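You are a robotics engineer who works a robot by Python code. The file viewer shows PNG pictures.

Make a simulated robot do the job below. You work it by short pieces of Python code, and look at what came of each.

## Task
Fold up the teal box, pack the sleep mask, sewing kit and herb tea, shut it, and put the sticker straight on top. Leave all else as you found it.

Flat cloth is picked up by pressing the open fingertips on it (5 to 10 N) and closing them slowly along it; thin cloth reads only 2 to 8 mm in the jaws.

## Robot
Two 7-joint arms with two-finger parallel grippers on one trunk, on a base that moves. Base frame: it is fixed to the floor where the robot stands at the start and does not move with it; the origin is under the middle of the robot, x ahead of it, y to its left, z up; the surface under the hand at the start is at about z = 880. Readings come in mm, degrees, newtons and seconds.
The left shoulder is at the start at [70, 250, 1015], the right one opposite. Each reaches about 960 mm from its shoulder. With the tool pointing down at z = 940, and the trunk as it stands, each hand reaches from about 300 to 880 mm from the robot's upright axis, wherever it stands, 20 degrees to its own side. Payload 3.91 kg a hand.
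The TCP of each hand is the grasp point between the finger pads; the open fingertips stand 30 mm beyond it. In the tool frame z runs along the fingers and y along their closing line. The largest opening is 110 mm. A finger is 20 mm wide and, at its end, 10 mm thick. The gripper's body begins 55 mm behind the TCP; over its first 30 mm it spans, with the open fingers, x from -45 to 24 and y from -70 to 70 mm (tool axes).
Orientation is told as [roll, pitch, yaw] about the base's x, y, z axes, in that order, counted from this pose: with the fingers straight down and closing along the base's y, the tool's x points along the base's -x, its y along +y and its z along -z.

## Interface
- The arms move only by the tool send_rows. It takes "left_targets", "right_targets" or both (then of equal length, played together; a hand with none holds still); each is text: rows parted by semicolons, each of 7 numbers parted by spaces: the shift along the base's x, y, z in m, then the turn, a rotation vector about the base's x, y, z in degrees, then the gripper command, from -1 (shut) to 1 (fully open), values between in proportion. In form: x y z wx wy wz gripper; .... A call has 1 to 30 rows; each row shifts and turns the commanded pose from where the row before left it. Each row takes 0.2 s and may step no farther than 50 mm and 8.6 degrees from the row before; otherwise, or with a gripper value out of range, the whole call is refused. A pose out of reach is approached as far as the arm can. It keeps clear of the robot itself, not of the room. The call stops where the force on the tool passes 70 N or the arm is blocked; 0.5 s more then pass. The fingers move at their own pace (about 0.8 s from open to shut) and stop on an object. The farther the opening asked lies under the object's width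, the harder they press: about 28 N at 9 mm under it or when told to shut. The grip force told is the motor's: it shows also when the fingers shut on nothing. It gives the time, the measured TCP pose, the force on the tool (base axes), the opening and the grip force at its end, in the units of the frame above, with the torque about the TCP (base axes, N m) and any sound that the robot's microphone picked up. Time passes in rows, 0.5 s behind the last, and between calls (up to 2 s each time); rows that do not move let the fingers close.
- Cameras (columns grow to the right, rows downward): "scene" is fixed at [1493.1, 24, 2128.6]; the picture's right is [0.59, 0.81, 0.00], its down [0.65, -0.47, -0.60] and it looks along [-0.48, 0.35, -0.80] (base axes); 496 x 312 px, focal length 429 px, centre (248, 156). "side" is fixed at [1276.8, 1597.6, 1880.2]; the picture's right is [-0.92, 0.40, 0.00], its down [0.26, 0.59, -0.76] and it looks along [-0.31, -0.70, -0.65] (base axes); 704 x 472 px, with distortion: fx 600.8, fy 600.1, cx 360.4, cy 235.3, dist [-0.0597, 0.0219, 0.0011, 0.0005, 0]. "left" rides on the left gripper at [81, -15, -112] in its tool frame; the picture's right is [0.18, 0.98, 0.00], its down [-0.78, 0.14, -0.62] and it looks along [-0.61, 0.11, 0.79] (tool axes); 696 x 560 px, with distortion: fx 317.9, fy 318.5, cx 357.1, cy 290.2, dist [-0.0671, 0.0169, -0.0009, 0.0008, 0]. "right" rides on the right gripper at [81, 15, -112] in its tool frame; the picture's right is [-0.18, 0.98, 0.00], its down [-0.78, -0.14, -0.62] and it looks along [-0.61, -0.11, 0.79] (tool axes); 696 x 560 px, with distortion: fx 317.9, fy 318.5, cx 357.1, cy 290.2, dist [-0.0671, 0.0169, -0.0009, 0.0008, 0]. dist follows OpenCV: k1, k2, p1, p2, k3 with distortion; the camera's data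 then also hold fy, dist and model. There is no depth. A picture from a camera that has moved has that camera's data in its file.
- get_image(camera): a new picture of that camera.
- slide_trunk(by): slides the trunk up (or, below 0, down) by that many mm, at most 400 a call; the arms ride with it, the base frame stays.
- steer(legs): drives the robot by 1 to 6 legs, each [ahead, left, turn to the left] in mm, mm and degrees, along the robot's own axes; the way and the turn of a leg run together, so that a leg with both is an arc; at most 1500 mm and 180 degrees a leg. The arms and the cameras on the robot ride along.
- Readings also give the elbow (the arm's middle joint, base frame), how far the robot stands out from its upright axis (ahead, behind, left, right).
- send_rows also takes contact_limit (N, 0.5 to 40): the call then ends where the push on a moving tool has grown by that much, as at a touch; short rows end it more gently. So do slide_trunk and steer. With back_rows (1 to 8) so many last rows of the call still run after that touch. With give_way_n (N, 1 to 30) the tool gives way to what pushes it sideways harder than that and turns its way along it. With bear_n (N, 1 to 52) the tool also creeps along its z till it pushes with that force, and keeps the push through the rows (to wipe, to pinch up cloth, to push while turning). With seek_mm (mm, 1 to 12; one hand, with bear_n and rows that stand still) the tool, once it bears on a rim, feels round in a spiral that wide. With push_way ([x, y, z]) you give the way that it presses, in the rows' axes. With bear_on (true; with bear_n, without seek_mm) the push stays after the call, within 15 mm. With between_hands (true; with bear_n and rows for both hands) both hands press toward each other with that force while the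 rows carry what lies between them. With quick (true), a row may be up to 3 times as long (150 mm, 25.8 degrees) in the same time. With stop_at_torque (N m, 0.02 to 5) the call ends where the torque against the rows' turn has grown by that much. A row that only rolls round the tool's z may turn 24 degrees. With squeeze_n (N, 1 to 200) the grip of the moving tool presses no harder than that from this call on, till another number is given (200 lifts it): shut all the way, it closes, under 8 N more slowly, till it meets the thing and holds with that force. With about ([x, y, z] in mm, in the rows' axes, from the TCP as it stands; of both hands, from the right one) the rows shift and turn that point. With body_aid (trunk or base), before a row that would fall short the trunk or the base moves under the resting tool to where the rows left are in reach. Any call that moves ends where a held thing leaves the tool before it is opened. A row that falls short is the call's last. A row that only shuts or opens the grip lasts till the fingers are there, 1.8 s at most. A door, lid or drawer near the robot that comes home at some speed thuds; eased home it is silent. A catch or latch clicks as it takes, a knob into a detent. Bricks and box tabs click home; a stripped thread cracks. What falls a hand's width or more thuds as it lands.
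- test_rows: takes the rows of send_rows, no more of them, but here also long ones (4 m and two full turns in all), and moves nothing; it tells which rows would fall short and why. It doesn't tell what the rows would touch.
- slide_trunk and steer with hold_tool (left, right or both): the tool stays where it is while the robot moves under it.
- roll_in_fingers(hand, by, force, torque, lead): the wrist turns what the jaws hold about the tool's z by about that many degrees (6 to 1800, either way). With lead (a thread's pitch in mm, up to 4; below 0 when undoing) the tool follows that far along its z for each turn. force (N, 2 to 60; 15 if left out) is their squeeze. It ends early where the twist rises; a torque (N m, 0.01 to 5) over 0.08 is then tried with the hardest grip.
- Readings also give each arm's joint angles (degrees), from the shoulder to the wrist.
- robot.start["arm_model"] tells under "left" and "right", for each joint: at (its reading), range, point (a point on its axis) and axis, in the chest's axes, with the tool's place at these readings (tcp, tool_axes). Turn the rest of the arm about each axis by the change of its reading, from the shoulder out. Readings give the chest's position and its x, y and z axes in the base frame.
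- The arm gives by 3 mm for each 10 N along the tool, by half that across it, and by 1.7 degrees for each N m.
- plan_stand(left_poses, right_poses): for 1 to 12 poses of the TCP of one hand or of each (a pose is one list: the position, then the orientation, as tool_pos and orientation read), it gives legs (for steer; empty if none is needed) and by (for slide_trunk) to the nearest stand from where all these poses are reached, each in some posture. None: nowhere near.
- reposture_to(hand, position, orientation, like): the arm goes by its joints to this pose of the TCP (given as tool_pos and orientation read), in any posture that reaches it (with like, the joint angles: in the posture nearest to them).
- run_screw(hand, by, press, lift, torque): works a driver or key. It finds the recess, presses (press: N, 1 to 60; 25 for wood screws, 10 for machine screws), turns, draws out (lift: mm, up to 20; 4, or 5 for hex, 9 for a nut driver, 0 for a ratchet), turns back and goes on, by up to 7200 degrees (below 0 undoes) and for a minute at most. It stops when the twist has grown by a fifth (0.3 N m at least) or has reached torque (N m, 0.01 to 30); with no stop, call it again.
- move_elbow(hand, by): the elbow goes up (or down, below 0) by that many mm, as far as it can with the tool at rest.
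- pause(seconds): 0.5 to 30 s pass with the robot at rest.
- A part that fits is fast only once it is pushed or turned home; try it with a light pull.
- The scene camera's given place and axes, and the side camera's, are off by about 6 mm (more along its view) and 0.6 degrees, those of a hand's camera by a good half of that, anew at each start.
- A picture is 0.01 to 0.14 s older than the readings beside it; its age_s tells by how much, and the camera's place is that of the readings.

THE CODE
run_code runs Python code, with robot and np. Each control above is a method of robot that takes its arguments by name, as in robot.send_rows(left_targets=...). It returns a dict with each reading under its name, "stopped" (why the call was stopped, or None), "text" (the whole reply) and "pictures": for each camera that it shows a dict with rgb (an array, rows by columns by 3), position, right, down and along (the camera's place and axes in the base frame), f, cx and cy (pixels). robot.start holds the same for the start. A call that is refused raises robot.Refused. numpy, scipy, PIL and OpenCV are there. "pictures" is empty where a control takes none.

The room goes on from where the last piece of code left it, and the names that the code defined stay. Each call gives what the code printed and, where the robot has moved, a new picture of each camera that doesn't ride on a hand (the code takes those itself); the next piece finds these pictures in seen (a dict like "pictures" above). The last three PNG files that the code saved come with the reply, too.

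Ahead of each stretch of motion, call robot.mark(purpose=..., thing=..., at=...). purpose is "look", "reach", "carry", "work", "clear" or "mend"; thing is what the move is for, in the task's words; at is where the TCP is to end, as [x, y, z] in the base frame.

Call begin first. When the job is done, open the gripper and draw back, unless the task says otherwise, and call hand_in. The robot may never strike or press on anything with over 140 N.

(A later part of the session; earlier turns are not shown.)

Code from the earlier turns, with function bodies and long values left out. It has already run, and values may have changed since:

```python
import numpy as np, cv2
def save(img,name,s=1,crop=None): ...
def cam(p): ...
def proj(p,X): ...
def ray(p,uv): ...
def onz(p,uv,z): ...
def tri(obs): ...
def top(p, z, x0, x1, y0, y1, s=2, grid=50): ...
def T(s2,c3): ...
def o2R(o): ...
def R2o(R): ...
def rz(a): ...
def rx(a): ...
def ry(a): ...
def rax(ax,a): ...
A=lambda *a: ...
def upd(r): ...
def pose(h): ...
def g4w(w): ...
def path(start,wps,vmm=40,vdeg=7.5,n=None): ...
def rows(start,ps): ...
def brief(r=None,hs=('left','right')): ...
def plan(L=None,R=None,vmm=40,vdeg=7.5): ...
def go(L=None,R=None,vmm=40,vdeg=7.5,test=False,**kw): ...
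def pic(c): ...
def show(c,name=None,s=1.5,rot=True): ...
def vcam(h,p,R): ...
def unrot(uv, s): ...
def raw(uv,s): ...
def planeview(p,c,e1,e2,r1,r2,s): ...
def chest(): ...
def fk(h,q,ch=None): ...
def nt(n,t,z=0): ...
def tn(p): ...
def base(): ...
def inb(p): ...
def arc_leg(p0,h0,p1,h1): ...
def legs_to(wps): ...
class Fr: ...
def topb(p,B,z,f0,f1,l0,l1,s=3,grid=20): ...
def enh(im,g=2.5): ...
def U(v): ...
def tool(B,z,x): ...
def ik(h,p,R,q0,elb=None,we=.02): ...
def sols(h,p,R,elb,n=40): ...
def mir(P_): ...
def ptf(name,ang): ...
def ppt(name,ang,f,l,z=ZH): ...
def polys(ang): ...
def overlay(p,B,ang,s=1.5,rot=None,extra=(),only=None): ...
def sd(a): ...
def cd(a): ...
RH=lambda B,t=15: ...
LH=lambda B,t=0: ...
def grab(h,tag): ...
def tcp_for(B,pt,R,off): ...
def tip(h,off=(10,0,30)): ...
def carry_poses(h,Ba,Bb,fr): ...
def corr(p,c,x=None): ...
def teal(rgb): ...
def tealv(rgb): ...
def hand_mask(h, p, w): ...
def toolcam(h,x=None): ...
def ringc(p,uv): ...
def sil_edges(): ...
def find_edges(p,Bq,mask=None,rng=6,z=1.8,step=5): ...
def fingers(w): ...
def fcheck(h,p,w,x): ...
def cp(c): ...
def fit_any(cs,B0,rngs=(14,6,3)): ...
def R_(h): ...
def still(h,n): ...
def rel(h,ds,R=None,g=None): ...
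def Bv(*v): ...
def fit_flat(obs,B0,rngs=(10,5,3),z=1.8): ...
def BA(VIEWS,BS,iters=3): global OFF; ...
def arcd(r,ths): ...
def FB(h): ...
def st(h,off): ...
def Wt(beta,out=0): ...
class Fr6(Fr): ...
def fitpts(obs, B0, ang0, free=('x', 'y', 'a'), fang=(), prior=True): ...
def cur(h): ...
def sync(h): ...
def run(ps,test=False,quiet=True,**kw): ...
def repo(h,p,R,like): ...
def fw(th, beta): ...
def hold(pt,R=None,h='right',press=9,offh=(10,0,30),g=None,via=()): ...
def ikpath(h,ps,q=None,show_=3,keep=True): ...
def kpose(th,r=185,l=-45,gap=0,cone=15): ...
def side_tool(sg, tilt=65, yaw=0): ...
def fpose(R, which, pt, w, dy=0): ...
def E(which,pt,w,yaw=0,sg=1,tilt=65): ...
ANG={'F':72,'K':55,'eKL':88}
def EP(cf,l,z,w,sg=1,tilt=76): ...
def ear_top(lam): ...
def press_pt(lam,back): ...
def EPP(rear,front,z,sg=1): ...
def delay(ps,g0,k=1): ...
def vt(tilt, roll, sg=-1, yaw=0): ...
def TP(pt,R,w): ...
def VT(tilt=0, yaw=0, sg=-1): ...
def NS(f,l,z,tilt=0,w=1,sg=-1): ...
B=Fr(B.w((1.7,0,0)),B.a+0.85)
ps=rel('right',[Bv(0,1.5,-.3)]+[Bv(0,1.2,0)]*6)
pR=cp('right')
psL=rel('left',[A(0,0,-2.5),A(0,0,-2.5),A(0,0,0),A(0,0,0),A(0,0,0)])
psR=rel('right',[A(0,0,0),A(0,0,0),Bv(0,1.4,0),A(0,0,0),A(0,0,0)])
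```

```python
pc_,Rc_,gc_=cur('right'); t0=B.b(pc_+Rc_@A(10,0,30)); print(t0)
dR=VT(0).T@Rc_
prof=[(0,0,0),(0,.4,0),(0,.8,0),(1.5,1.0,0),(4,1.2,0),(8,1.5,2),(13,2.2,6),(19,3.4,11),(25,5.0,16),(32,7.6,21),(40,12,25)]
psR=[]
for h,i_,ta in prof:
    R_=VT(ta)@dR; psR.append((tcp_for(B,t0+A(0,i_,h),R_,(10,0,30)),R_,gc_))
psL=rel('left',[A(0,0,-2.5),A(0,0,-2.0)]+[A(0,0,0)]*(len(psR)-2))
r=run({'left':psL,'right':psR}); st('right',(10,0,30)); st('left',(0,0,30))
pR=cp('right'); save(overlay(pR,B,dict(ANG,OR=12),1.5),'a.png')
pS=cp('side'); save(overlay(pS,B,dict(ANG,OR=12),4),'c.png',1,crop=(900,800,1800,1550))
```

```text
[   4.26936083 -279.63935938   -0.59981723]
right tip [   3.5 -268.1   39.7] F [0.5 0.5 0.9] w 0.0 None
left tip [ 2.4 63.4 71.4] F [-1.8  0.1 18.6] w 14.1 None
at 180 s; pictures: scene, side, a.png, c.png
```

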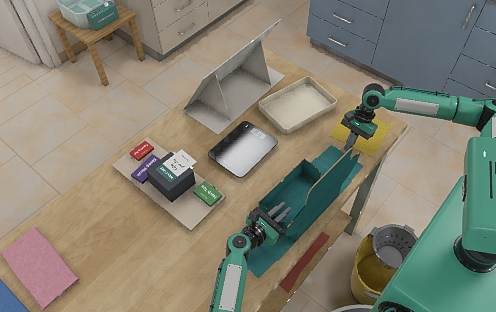

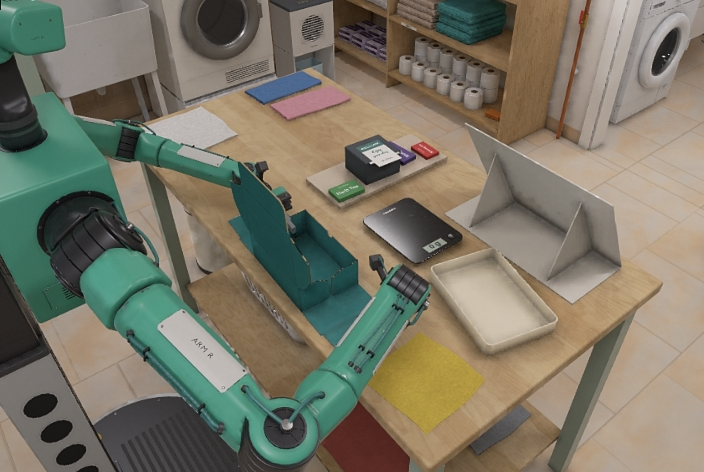

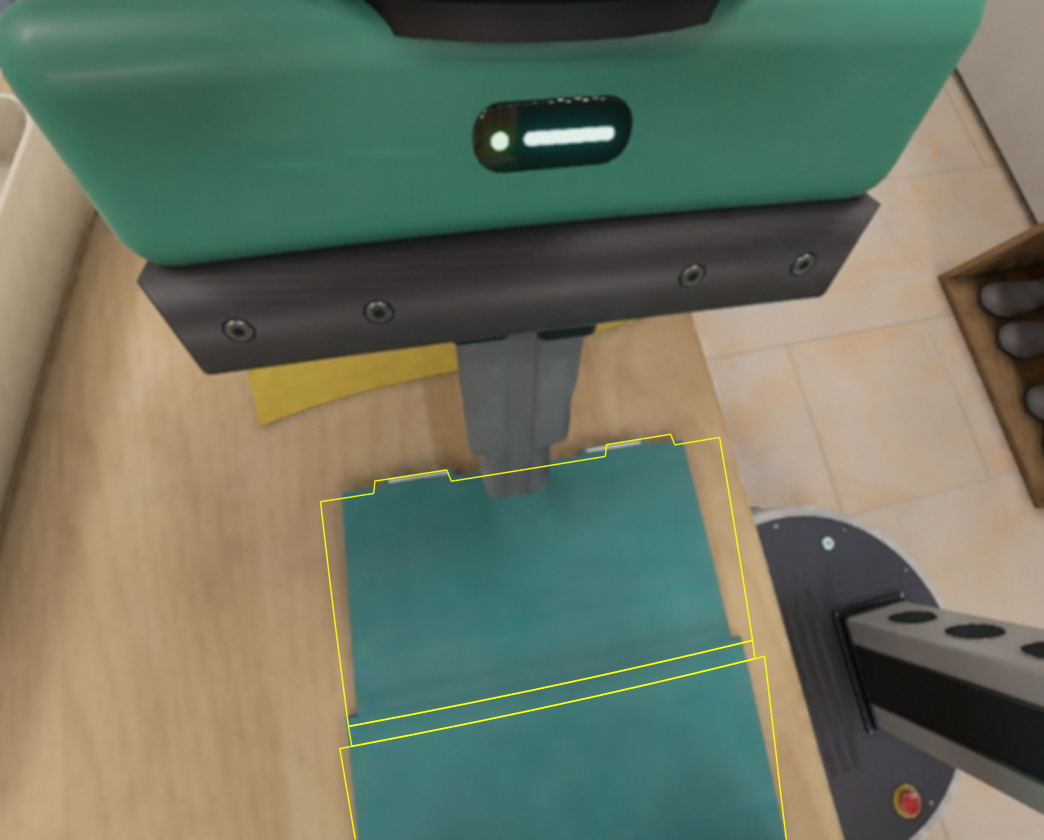

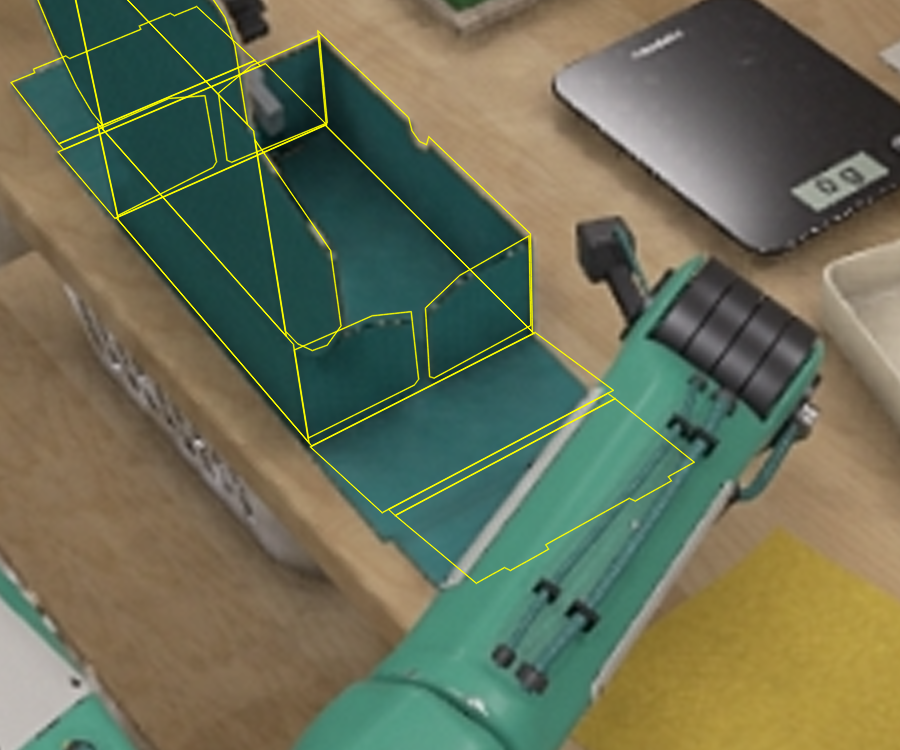

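```python
pR=cp('right')
# table edge as seen by the right camera
for uv in [(692,315),(725,440),(760,560),(800,700),(835,835)]:
    print(B.b(onz(pR,unrot(uv,1.5),880)).round(1), end=' ')
print()
for t in (300,450,600): print(B.b(np.r_[nt(762,t)[:2],880]).round(1))
obs=[(pR,(342,493),1.5,'IR',70.5,-279),(pR,(687,444),1.5,'IR',-70.5,-279),(pR,(348,716),1.5,'OR',77,-196),(pR,(742,637),1.5,'OR',-77,-196)]
Bq,_=fitpts(obs,B,dict(ANG))
save(overlay(pR,Bq,ANG,1.5),'a.png')
pL=cp('left'); save(overlay(pL,B,ANG,1.5),'b.png')
```

```text
[[ -93.6 -336.5    0. ]] [[ -93.5 -276.5    0. ]] [[ -95.7 -224.1    0. ]] [[ -98.4 -167.5    0. ]] [[ -99.3 -117.8    0. ]] 
[-112.7   18.8    0. ]
[-106.2 -131.     0. ]
[ -99.7 -280.9    0. ]
pose [987.1 578.4 880. ] 190.75 pitch 0 roll 0 in B [ 2.1 -0.5  0. ] {} res [4.3 5.  2.3 3.3]
at 180 s; pictures: a.png, b.png
```

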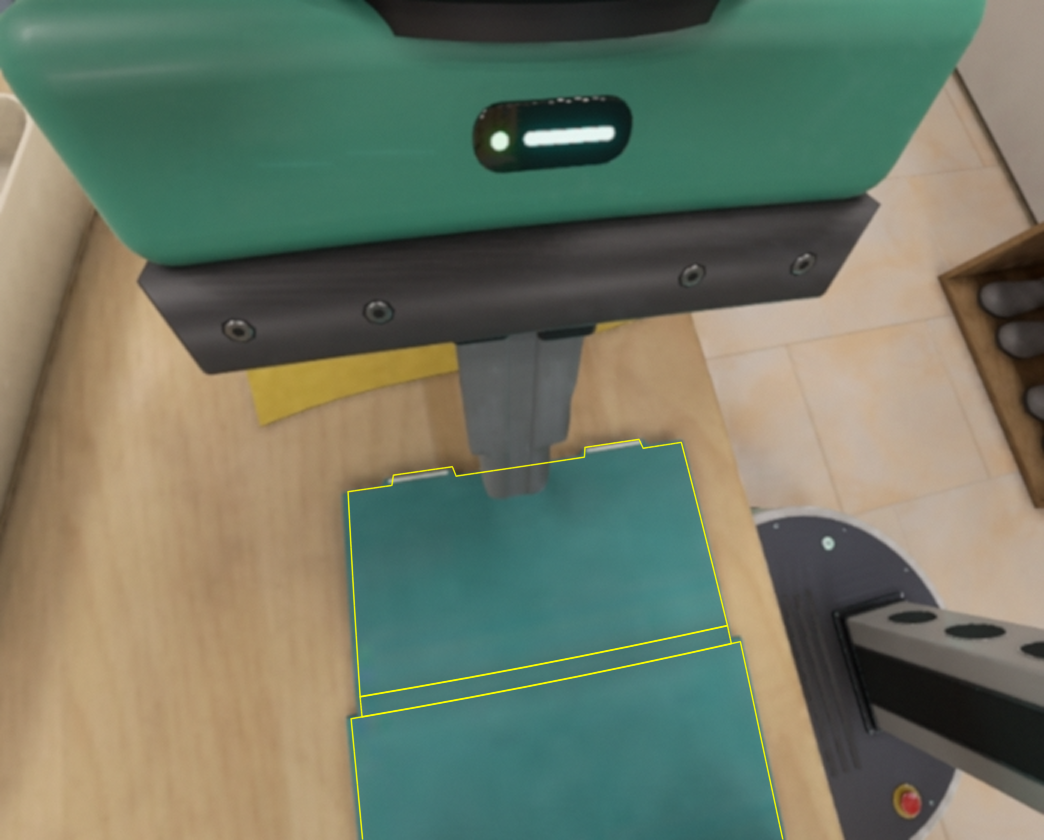

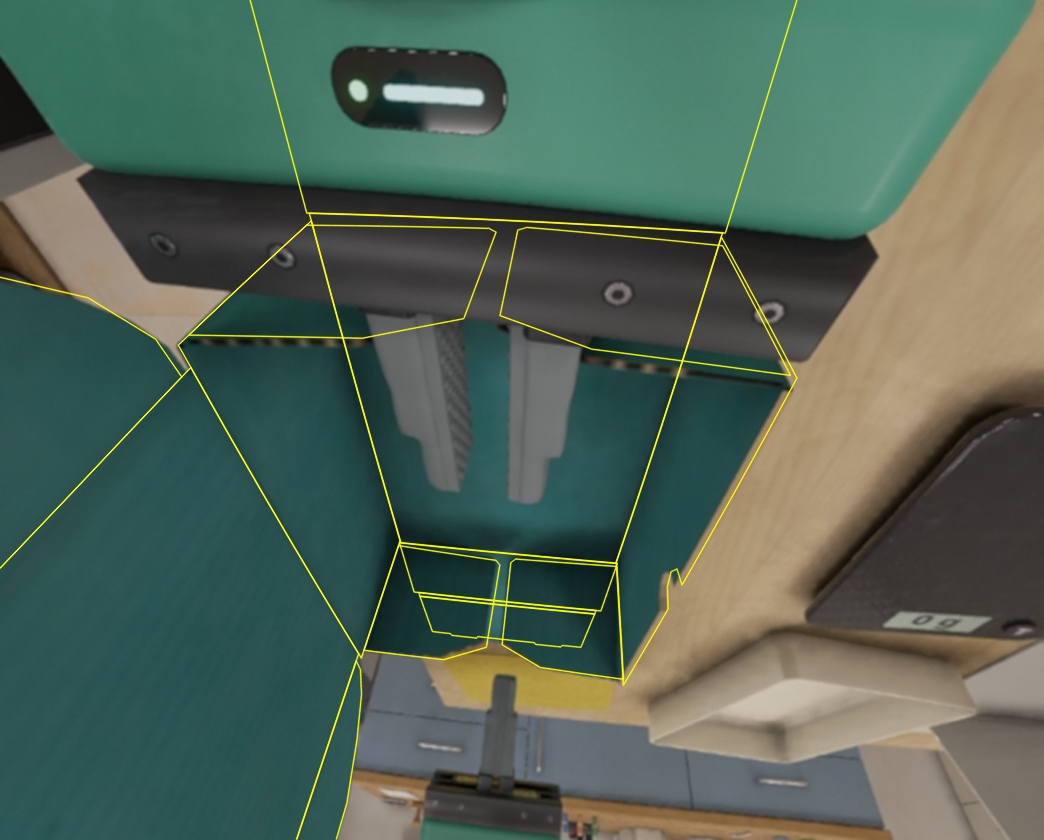

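```python
B=Fr([987.5,578.4,880],190.95)
piv=B.w((1,114,0))
def rotp(P_,a): Rz=rz(a); return (piv+Rz@(P_[0]-piv),Rz@P_[1],P_[2])
start=TP((97,-100,22),VT(32),0.5)
pa=path(cur('right'),[TP((55,-215,42),VT(27),.5),TP((100,-150,32),VT(30),.5),TP((104,-108,23),VT(32),.5),start],36)
angs=[-.7,-2,-3.5,-5,-6.5,-8,-9.2]
psR=pa+[rotp(start,a) for a in angs]
cl=cur('left'); psL=[cl]*len(pa)+[rotp(cl,min(0,a+.7)) for a in angs]
robot.mark(purpose='mend',thing='teal box (swivel its side wall over the table edge)',at=[float(x) for x in psR[-1][0]])
r=run({'left':psL,'right':psR}); st('right',(0,0,30)); st('left',(0,0,30))
B0_=B; B=Fr(piv+rz(-8.5)@(B.o-piv),B.a-8.5)
pR=cp('right'); save(overlay(pR,B,ANG,1.5),'a.png')
pL=cp('left'); save(overlay(pL,B,ANG,1.5),'b.png')
pS=cp('side'); save(overlay(pS,B,ANG,4),'c.png',1,crop=(900,800,1800,1550))
```

```text
right tip [  63.  -111.9   22.3] F [ 1.7 -0.2 -1.4] w 0.0 None
left tip [-7.6 66.5 71.6] F [-2.3  2.4 18.6] w 14.0 None
at 183 s; pictures: scene, side, a.png, b.png, c.png
```

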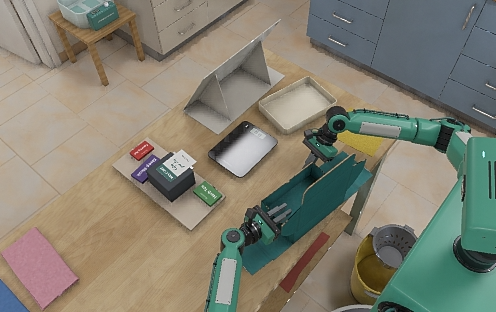

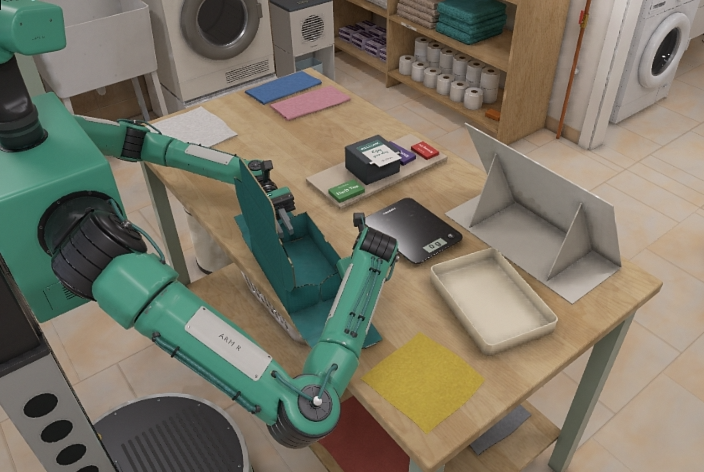

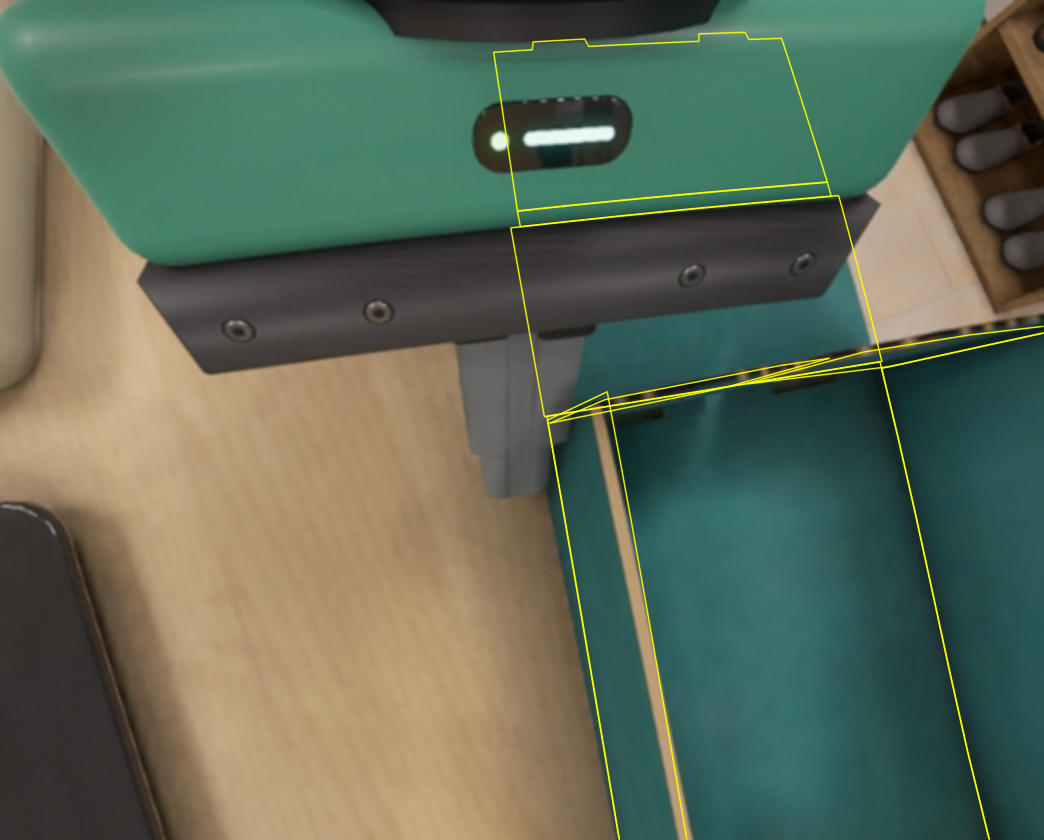

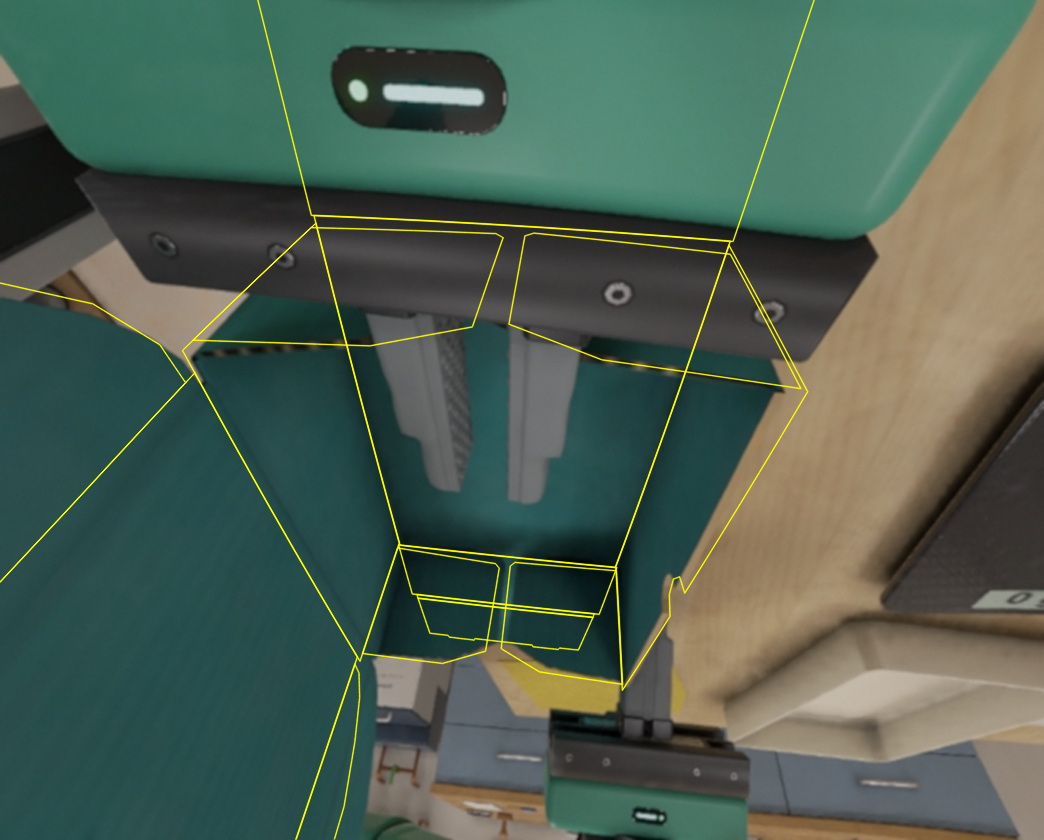

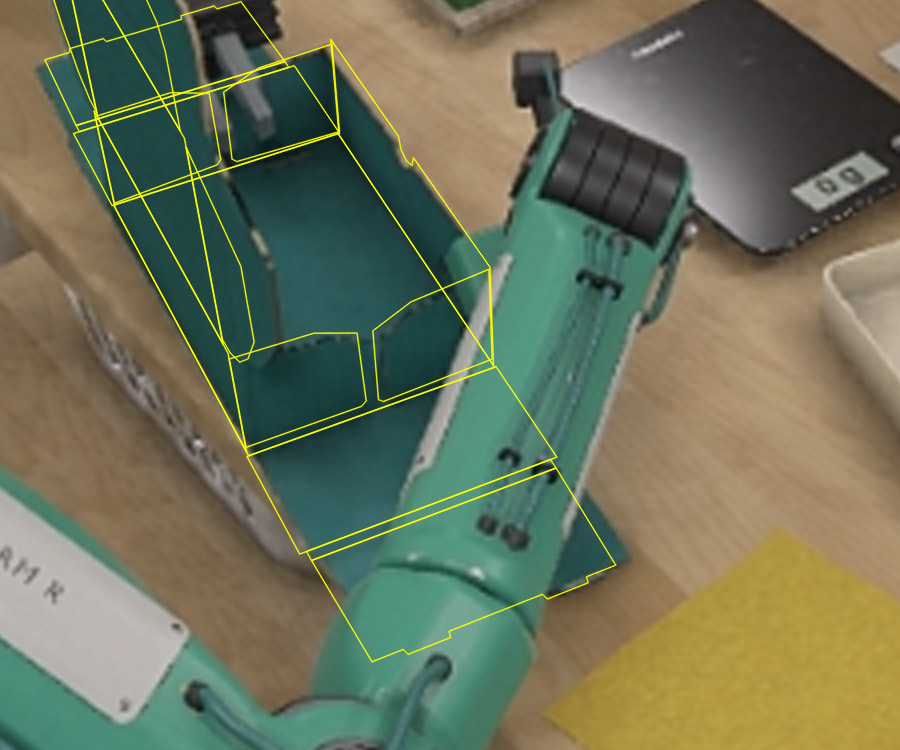

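```python
obs=[(pL,(785,392),1.5,'F',154.3,116),(pL,(668,575),1.5,'F',154.3,11),(pL,(623,686),1.5,'F',154.3,-116),(pL,(193,357),1.5,'K',-156,114.5),
     (pS,(900+628,800+553),4,'IR',70.5,-279),(pS,(900+331,800+43),4,'F',154.3,116),(pR,(597,413),1.5,'F',154.3,-116),(pS,(900+37,800+70),4,'IL',-70.5,279)]
Bq,an=fitpts(obs,B,dict(ANG),fang=('F','K'))
pC=cp('scene')
save(overlay(pC,Bq,an,4),'a.png',1,crop=(850,450,1600,1200))
save(overlay(pS,Bq,an,4),'c.png',1,crop=(900,800,1800,1550))
for f,l in [(-70.5,-279),(-77,-196),(-76,-117)]: print(tn(Bq.w((f,l,0))))
print(tn(B0_.w((-93.5,-276.5,0))),tn(B0_.w((-98.4,-167.5,0))))
```

```text
pose [1002.3  579.9  880. ] 184.59 pitch 0 roll 0 in B [2.  0.3 0. ] {'F': 94.0, 'K': 91.8} res [ 8.7 11.4  2.6  1.   1.3  3.3  5.7  1.2]
[777.99966552 586.00018382 880.        ]
[770.98369926 503.0422052  880.        ]
[757.21381343 425.24509572 880.        ]
[756.13644691 595.55888272 880.        ] [755.42032658 486.45115077 880.        ]
at 183 s; pictures: a.png, c.png
```

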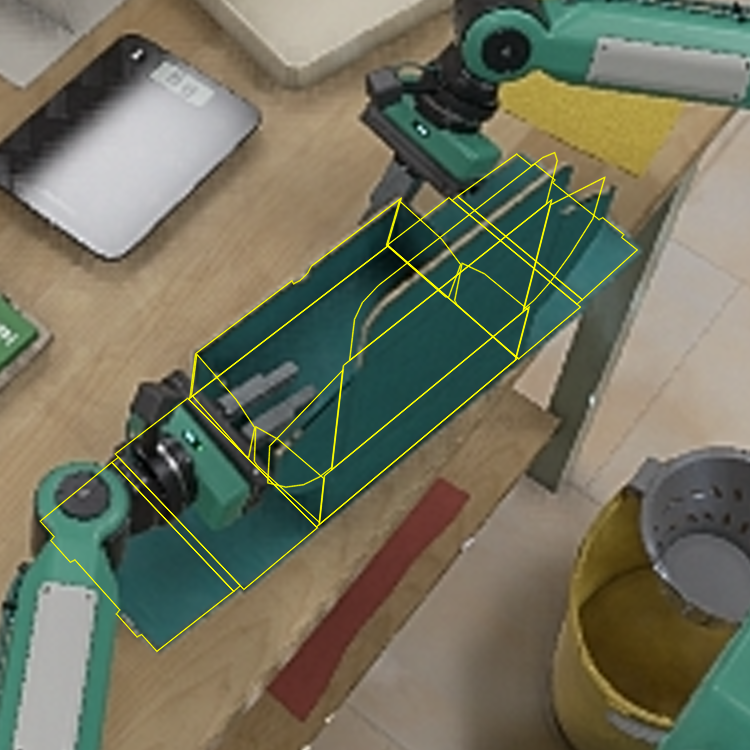

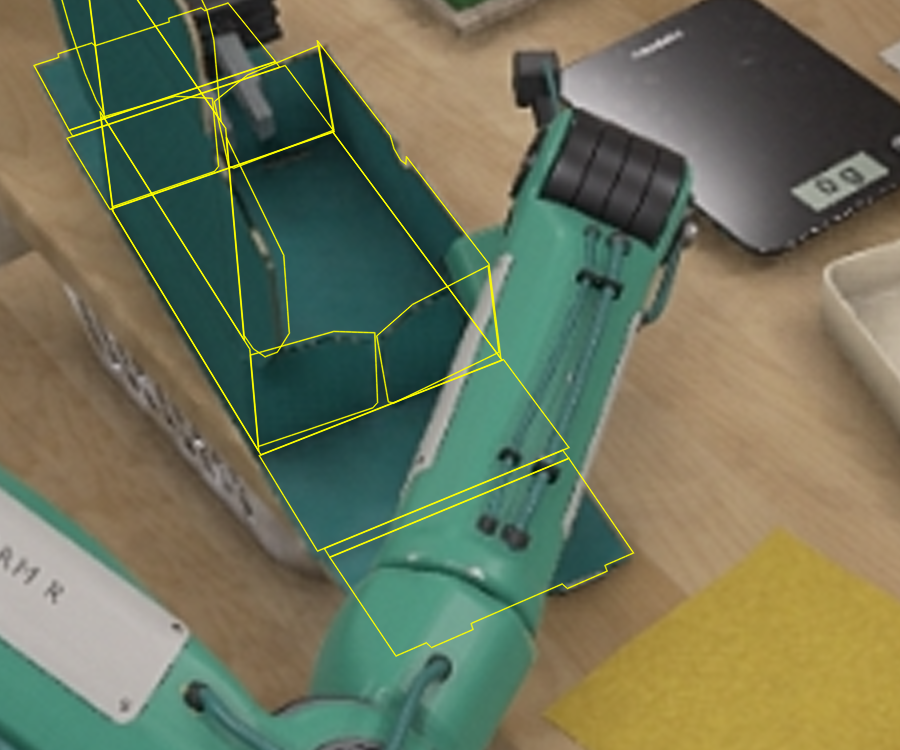

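```python
B=Fr([1002.5,579.9,880],184.3); ANG.update(F=92,K=90.5)
pa=path(cur('right'),[TP((97,-140,32),VT(33),.5),TP((60,-215,48),VT(36),.5),TP((-30,-285,42),VT(40),.5),NS(-70,-296,16,42,.5)],38)
robot.mark(purpose='reach',thing='teal box, right side wall',at=[float(x) for x in pa[-1][0]])
r=run({'right':pa}); st('right',(10,0,30)); st('left',(0,0,30)); brief(hs=('right',))
pR=cp('right'); save(overlay(pR,B,ANG,1.5),'a.png')
```

```text
right tip [ -69.8 -297.2   13.4] F [-0.3 -0.7 -0.4] w 0.0 None
left tip [-0.  65.2 71.6] F [-1.6  1.1 18.2] w 14.2 None
t 185.4 stopped: None
  right [1047.9, 908.9, 909.1] [0.0, 41.8, 94.0] F [0.2, 0.7, -0.4] M [-0.01, -0.01, 0.02] w 0.0 19.6 elb [1268.0, 1189.1, 1295.1] q [-6.0, 96.8, -35.6, 112.5, 139.0, -39.3, 79.5]
  > right joints allow a turn about the tool's z of: [110.0, -250.0]
  > stops so far: 1, the hardest at 88 N
at 185 s; pictures: scene, side, a.png
```

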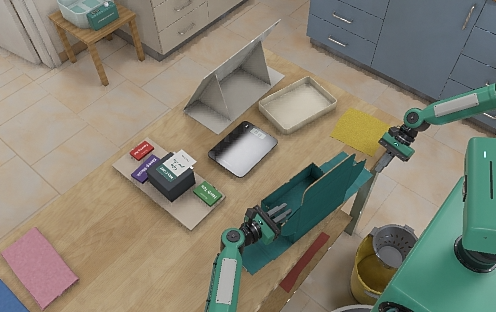

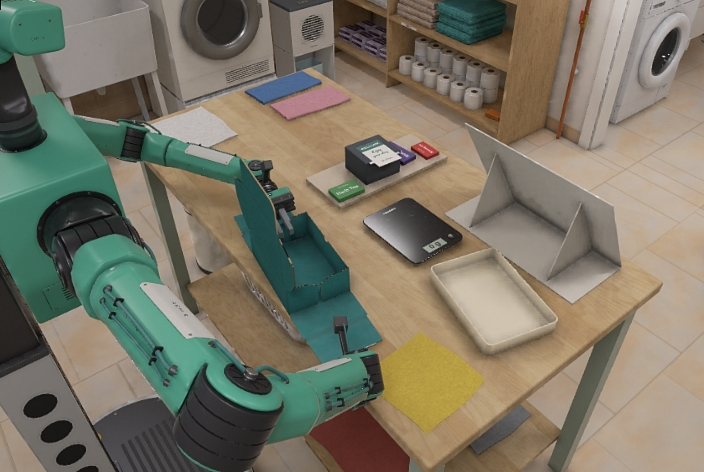

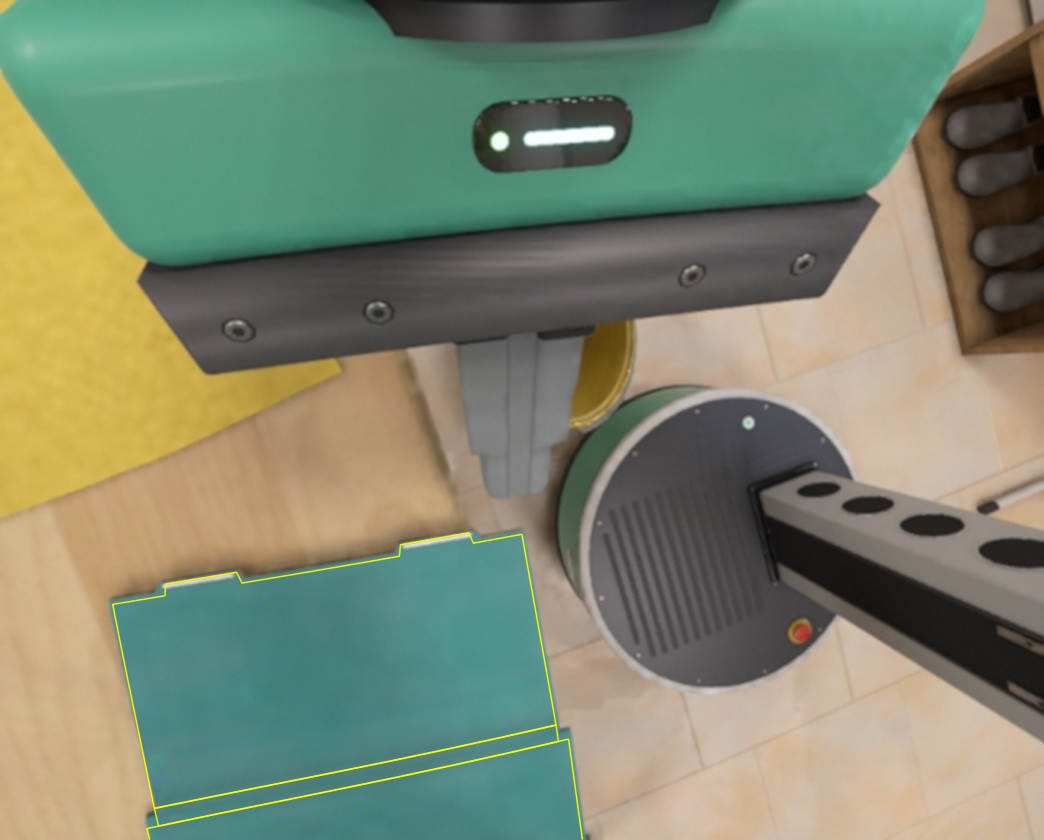

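```python
def SP(f,l,z,R,w,nrm):
    Rb=B.R.T@R; cs=[A(a*10,b*(10+w/2),30) for a in(1,-1) for b in(1,-1)]
    d=np.array([(Rb@c)@np.array(nrm,float) for c in cs]); wt=np.exp((d-d.max())/.7); c=(wt[:,None]*np.array(cs)).sum(0)/wt.sum()
    o=Rb@c; ctr=Rb@A(0,0,30)
    return (B.w((f-ctr[0],l-o[1],z-o[2])),R,g4w(w))
def arc(th,r,f,tilt,yaw,sg=-1,w=.5):
    e=A(0,sg*cd(th),sd(th)); n=A(0,-sg*sd(th),cd(th)); p=A(0,sg*117.5,2.6)+r*e-2.6*n
    return SP(f,p[1],p[2],VT(tilt,yaw,sg),w,n if th>30 else A(0,-sg,1))
w0=[NS(-69,-292,-3,42,.5),NS(-69,-286,-7,42,.5),NS(-69,-276,-7,42,.5),NS(-69,-268,-4,43,.5)]
w1=[arc(4,149,-69,45,0),arc(15,149,-69,50,0),arc(28,149,-69,55,0),arc(40,149,-66,56,0),arc(50,149,-40,50,0),arc(60,149,0,42,-5),arc(70,148,25,32,-20),arc(79,147,33,22,-42),arc(87,146,35,12,-65)]
pa=path(cur('right'),w0,9); pb=path(pa[-1],w1,26,8.3); ps=pa+pb; print(len(pa),len(pb))
run({'right':ps},test=True); q=ikpath('right',ps,show_=4)
```

```text
5 16
21 rows; every row is in reach
0 [ -6.  95. -34. 112. 136. -40.  81.] e 0.0 elb [-315. -593.  401.] wr [ -70. -449.  164.] tcp [ -70. -322.   22.]
4 [ -6.  90. -33. 112. 129. -41.  88.] e 0.0 elb [-318. -594.  366.] wr [ -69. -425.  150.] tcp [ -69. -296.   11.]
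8 [  0.  97. -35. 117. 155. -43.  74.] e 0.0 elb [-318. -592.  422.] wr [ -66. -422.  210.] tcp [ -66. -264.  104.]
12 [ 21.  76. -27. 117. 108. -65. 117.] e 0.0 elb [-282. -574.  292.] wr [   5. -340.  293.] tcp [   5. -218.  148.]
16 [ 40.  63. -36. 117.  90. -86. 107.] e 0.0 elb [-208. -526.  245.] wr [  32. -259.  339.] tcp [  31. -180.  166.]
20 [ 51.  55. -44. 117.  81. -99.  87.] e 0.0 elb [-152. -482.  239.] wr [  35. -187.  361.] tcp [  35. -147.  175.]
at 185 s; pictures: scene, side
```

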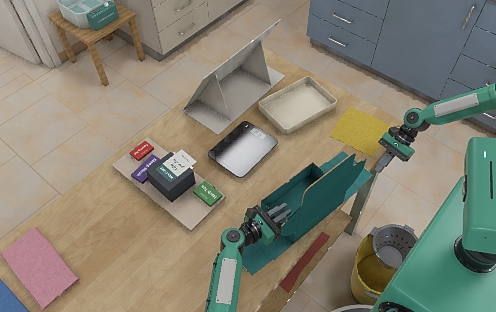

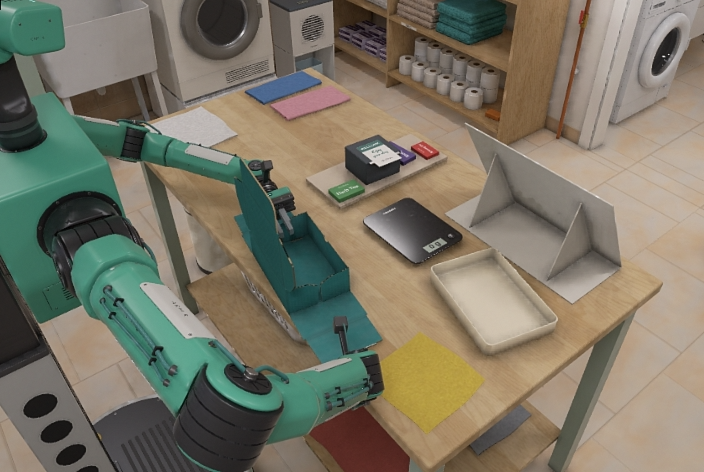

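```python
robot.mark(purpose='work',thing='teal box, right side wall',at=[float(x) for x in ps[-1][0]])
r=run({'right':ps}); st('right',(0,0,30)); st('left',(0,0,30)); brief(hs=('right',))
an=dict(ANG,OR=80,SR=6,IR=6)
pR=cp('right'); save(overlay(pR,B,an,1.5),'a.png')
pL=cp('left'); save(overlay(pL,B,an,1.5),'b.png')
pS=cp('side'); save(overlay(pS,B,an,4),'c.png',1,crop=(900,700,1800,1550))
```

```text
right tip [  33.7 -141.6  147.5] F [ 1.6 -1.8 -1.1] w 0.0 None
left tip [ 0.2 65.3 71.5] F [-0.3 -0.1 19. ] w 14.4 None
t 189.9 stopped: None
  right [958.0, 724.7, 1056.9] [10.9, 4.7, 159.8] F [-1.7, 1.7, -1.1] M [0.05, 0.04, -0.02] w 0.0 19.6 elb [1121.6, 1066.7, 1107.4] q [47.9, 53.4, -40.3, 118.3, 80.0, -101.9, 87.3]
  > right joints allow a turn about the tool's z of: [80.0, -260.0]
  > stops so far: 1, the hardest at 88 N
at 190 s; pictures: scene, side, a.png, b.png, c.png
```

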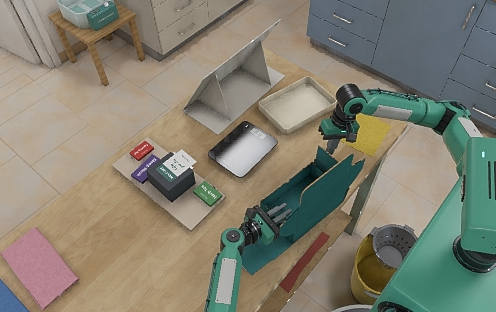

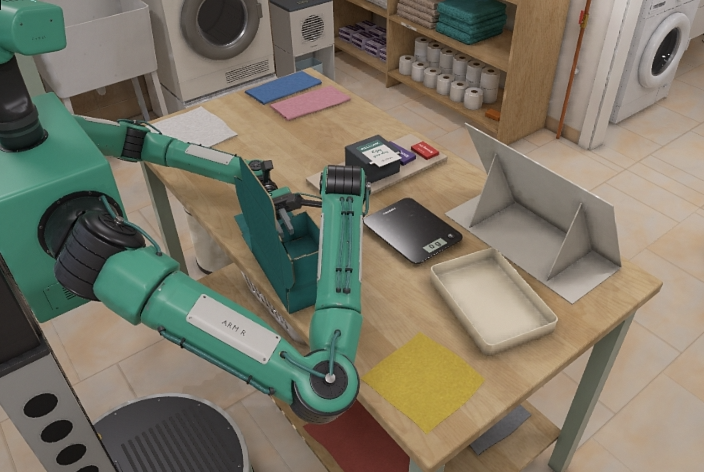

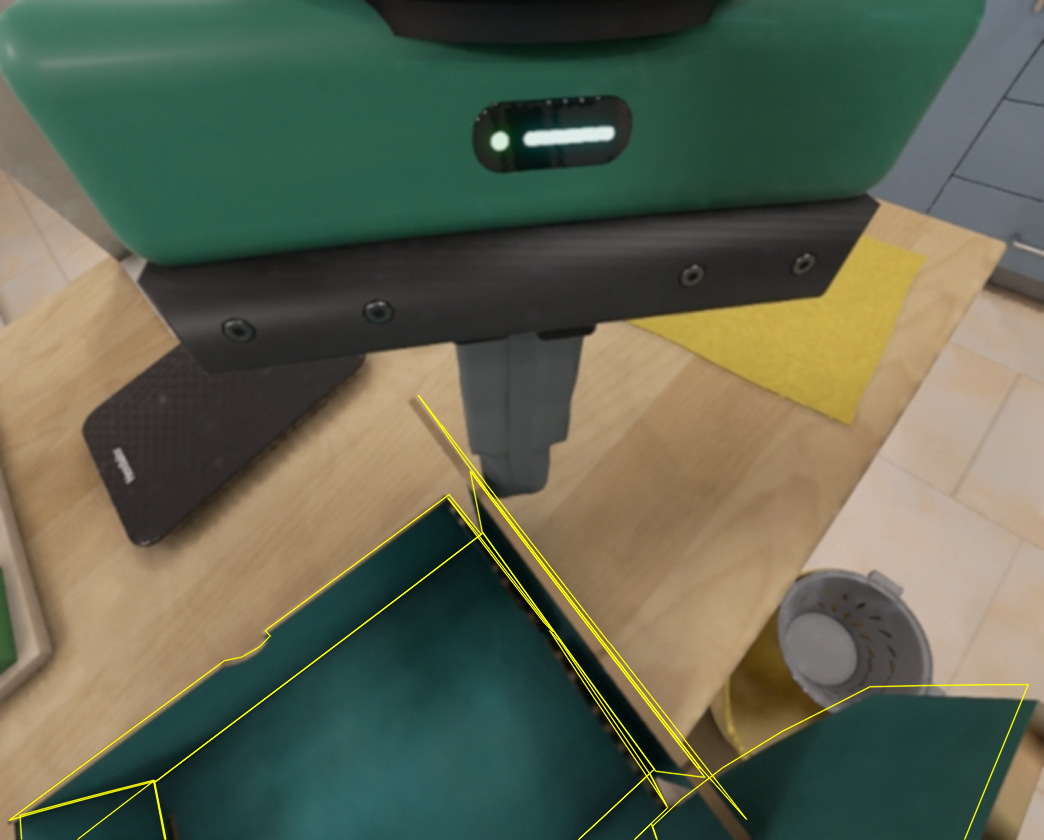

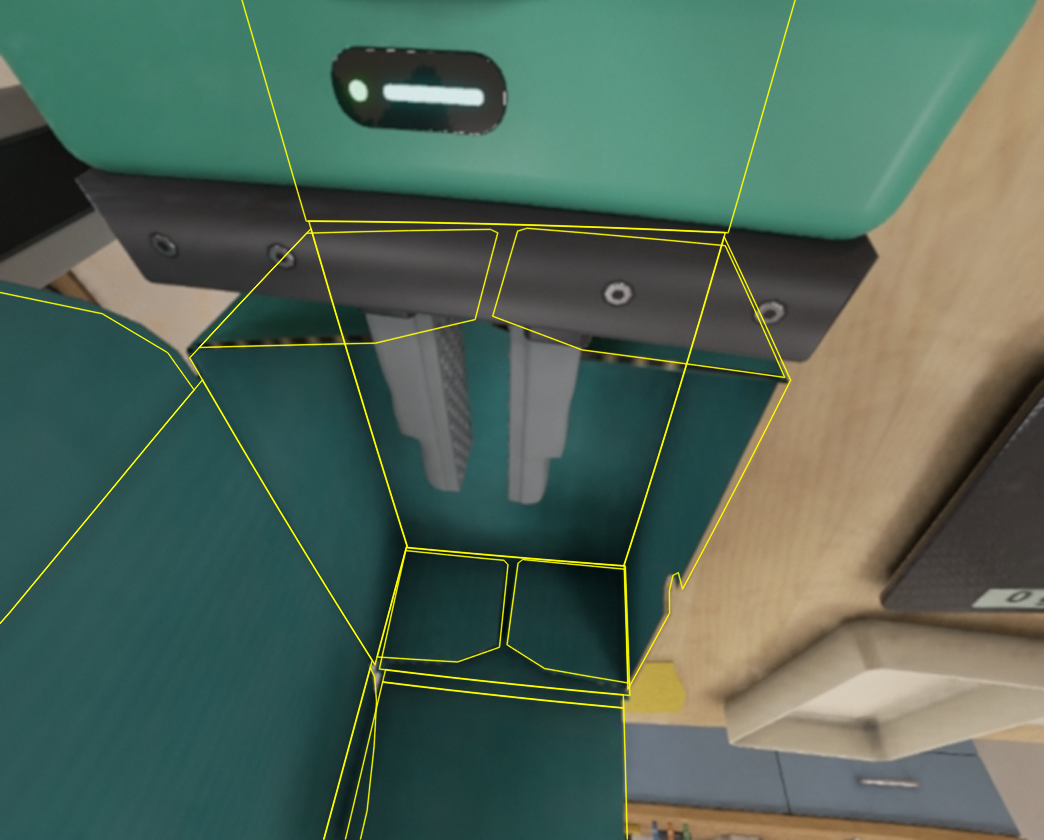

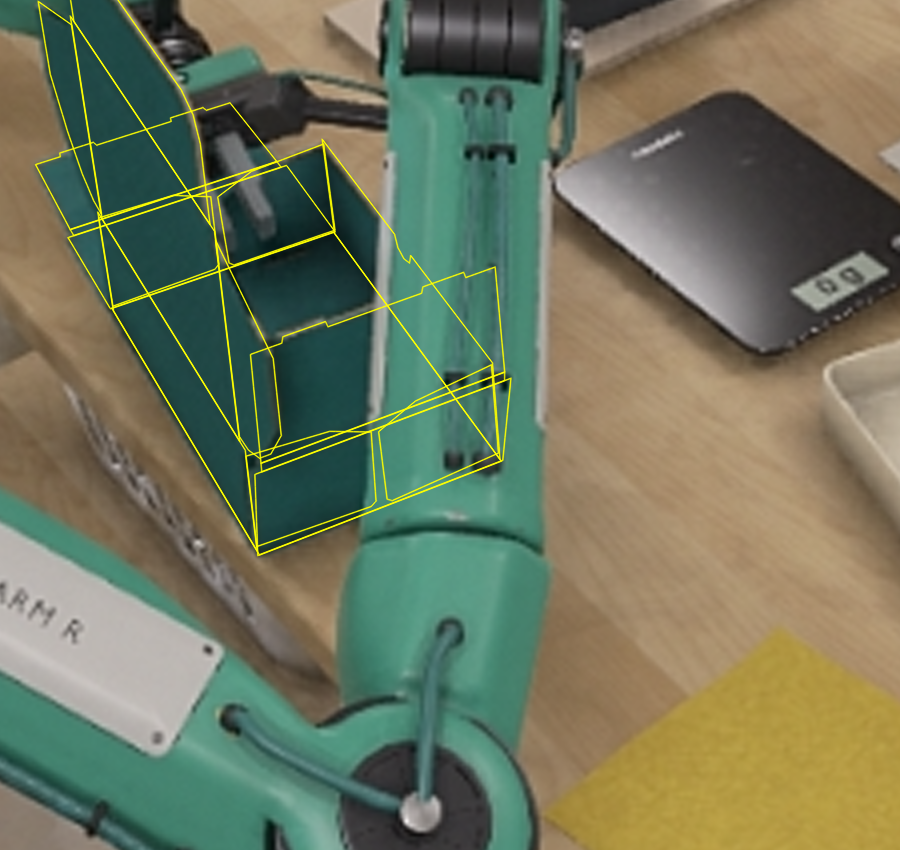

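```python
def show(p,name,s,crop,gain=2.0):
    im=p['rgb'][::-1,::-1] if p['f']<400 else p['rgb']
    im=np.clip(255*(im/255.)**(1/gain),0,255).astype(np.uint8)
    save(np.ascontiguousarray(im),name,s,crop)
show(pL,'a.png',5,(220,340,460,560),1.8)
show(pR,'b.png',4,(260,240,540,560),1.8)
show(pL,'c.png',2.5,(100,200,560,460),1.8)
```

```text
at 190 s; pictures: a.png, b.png, c.png
```

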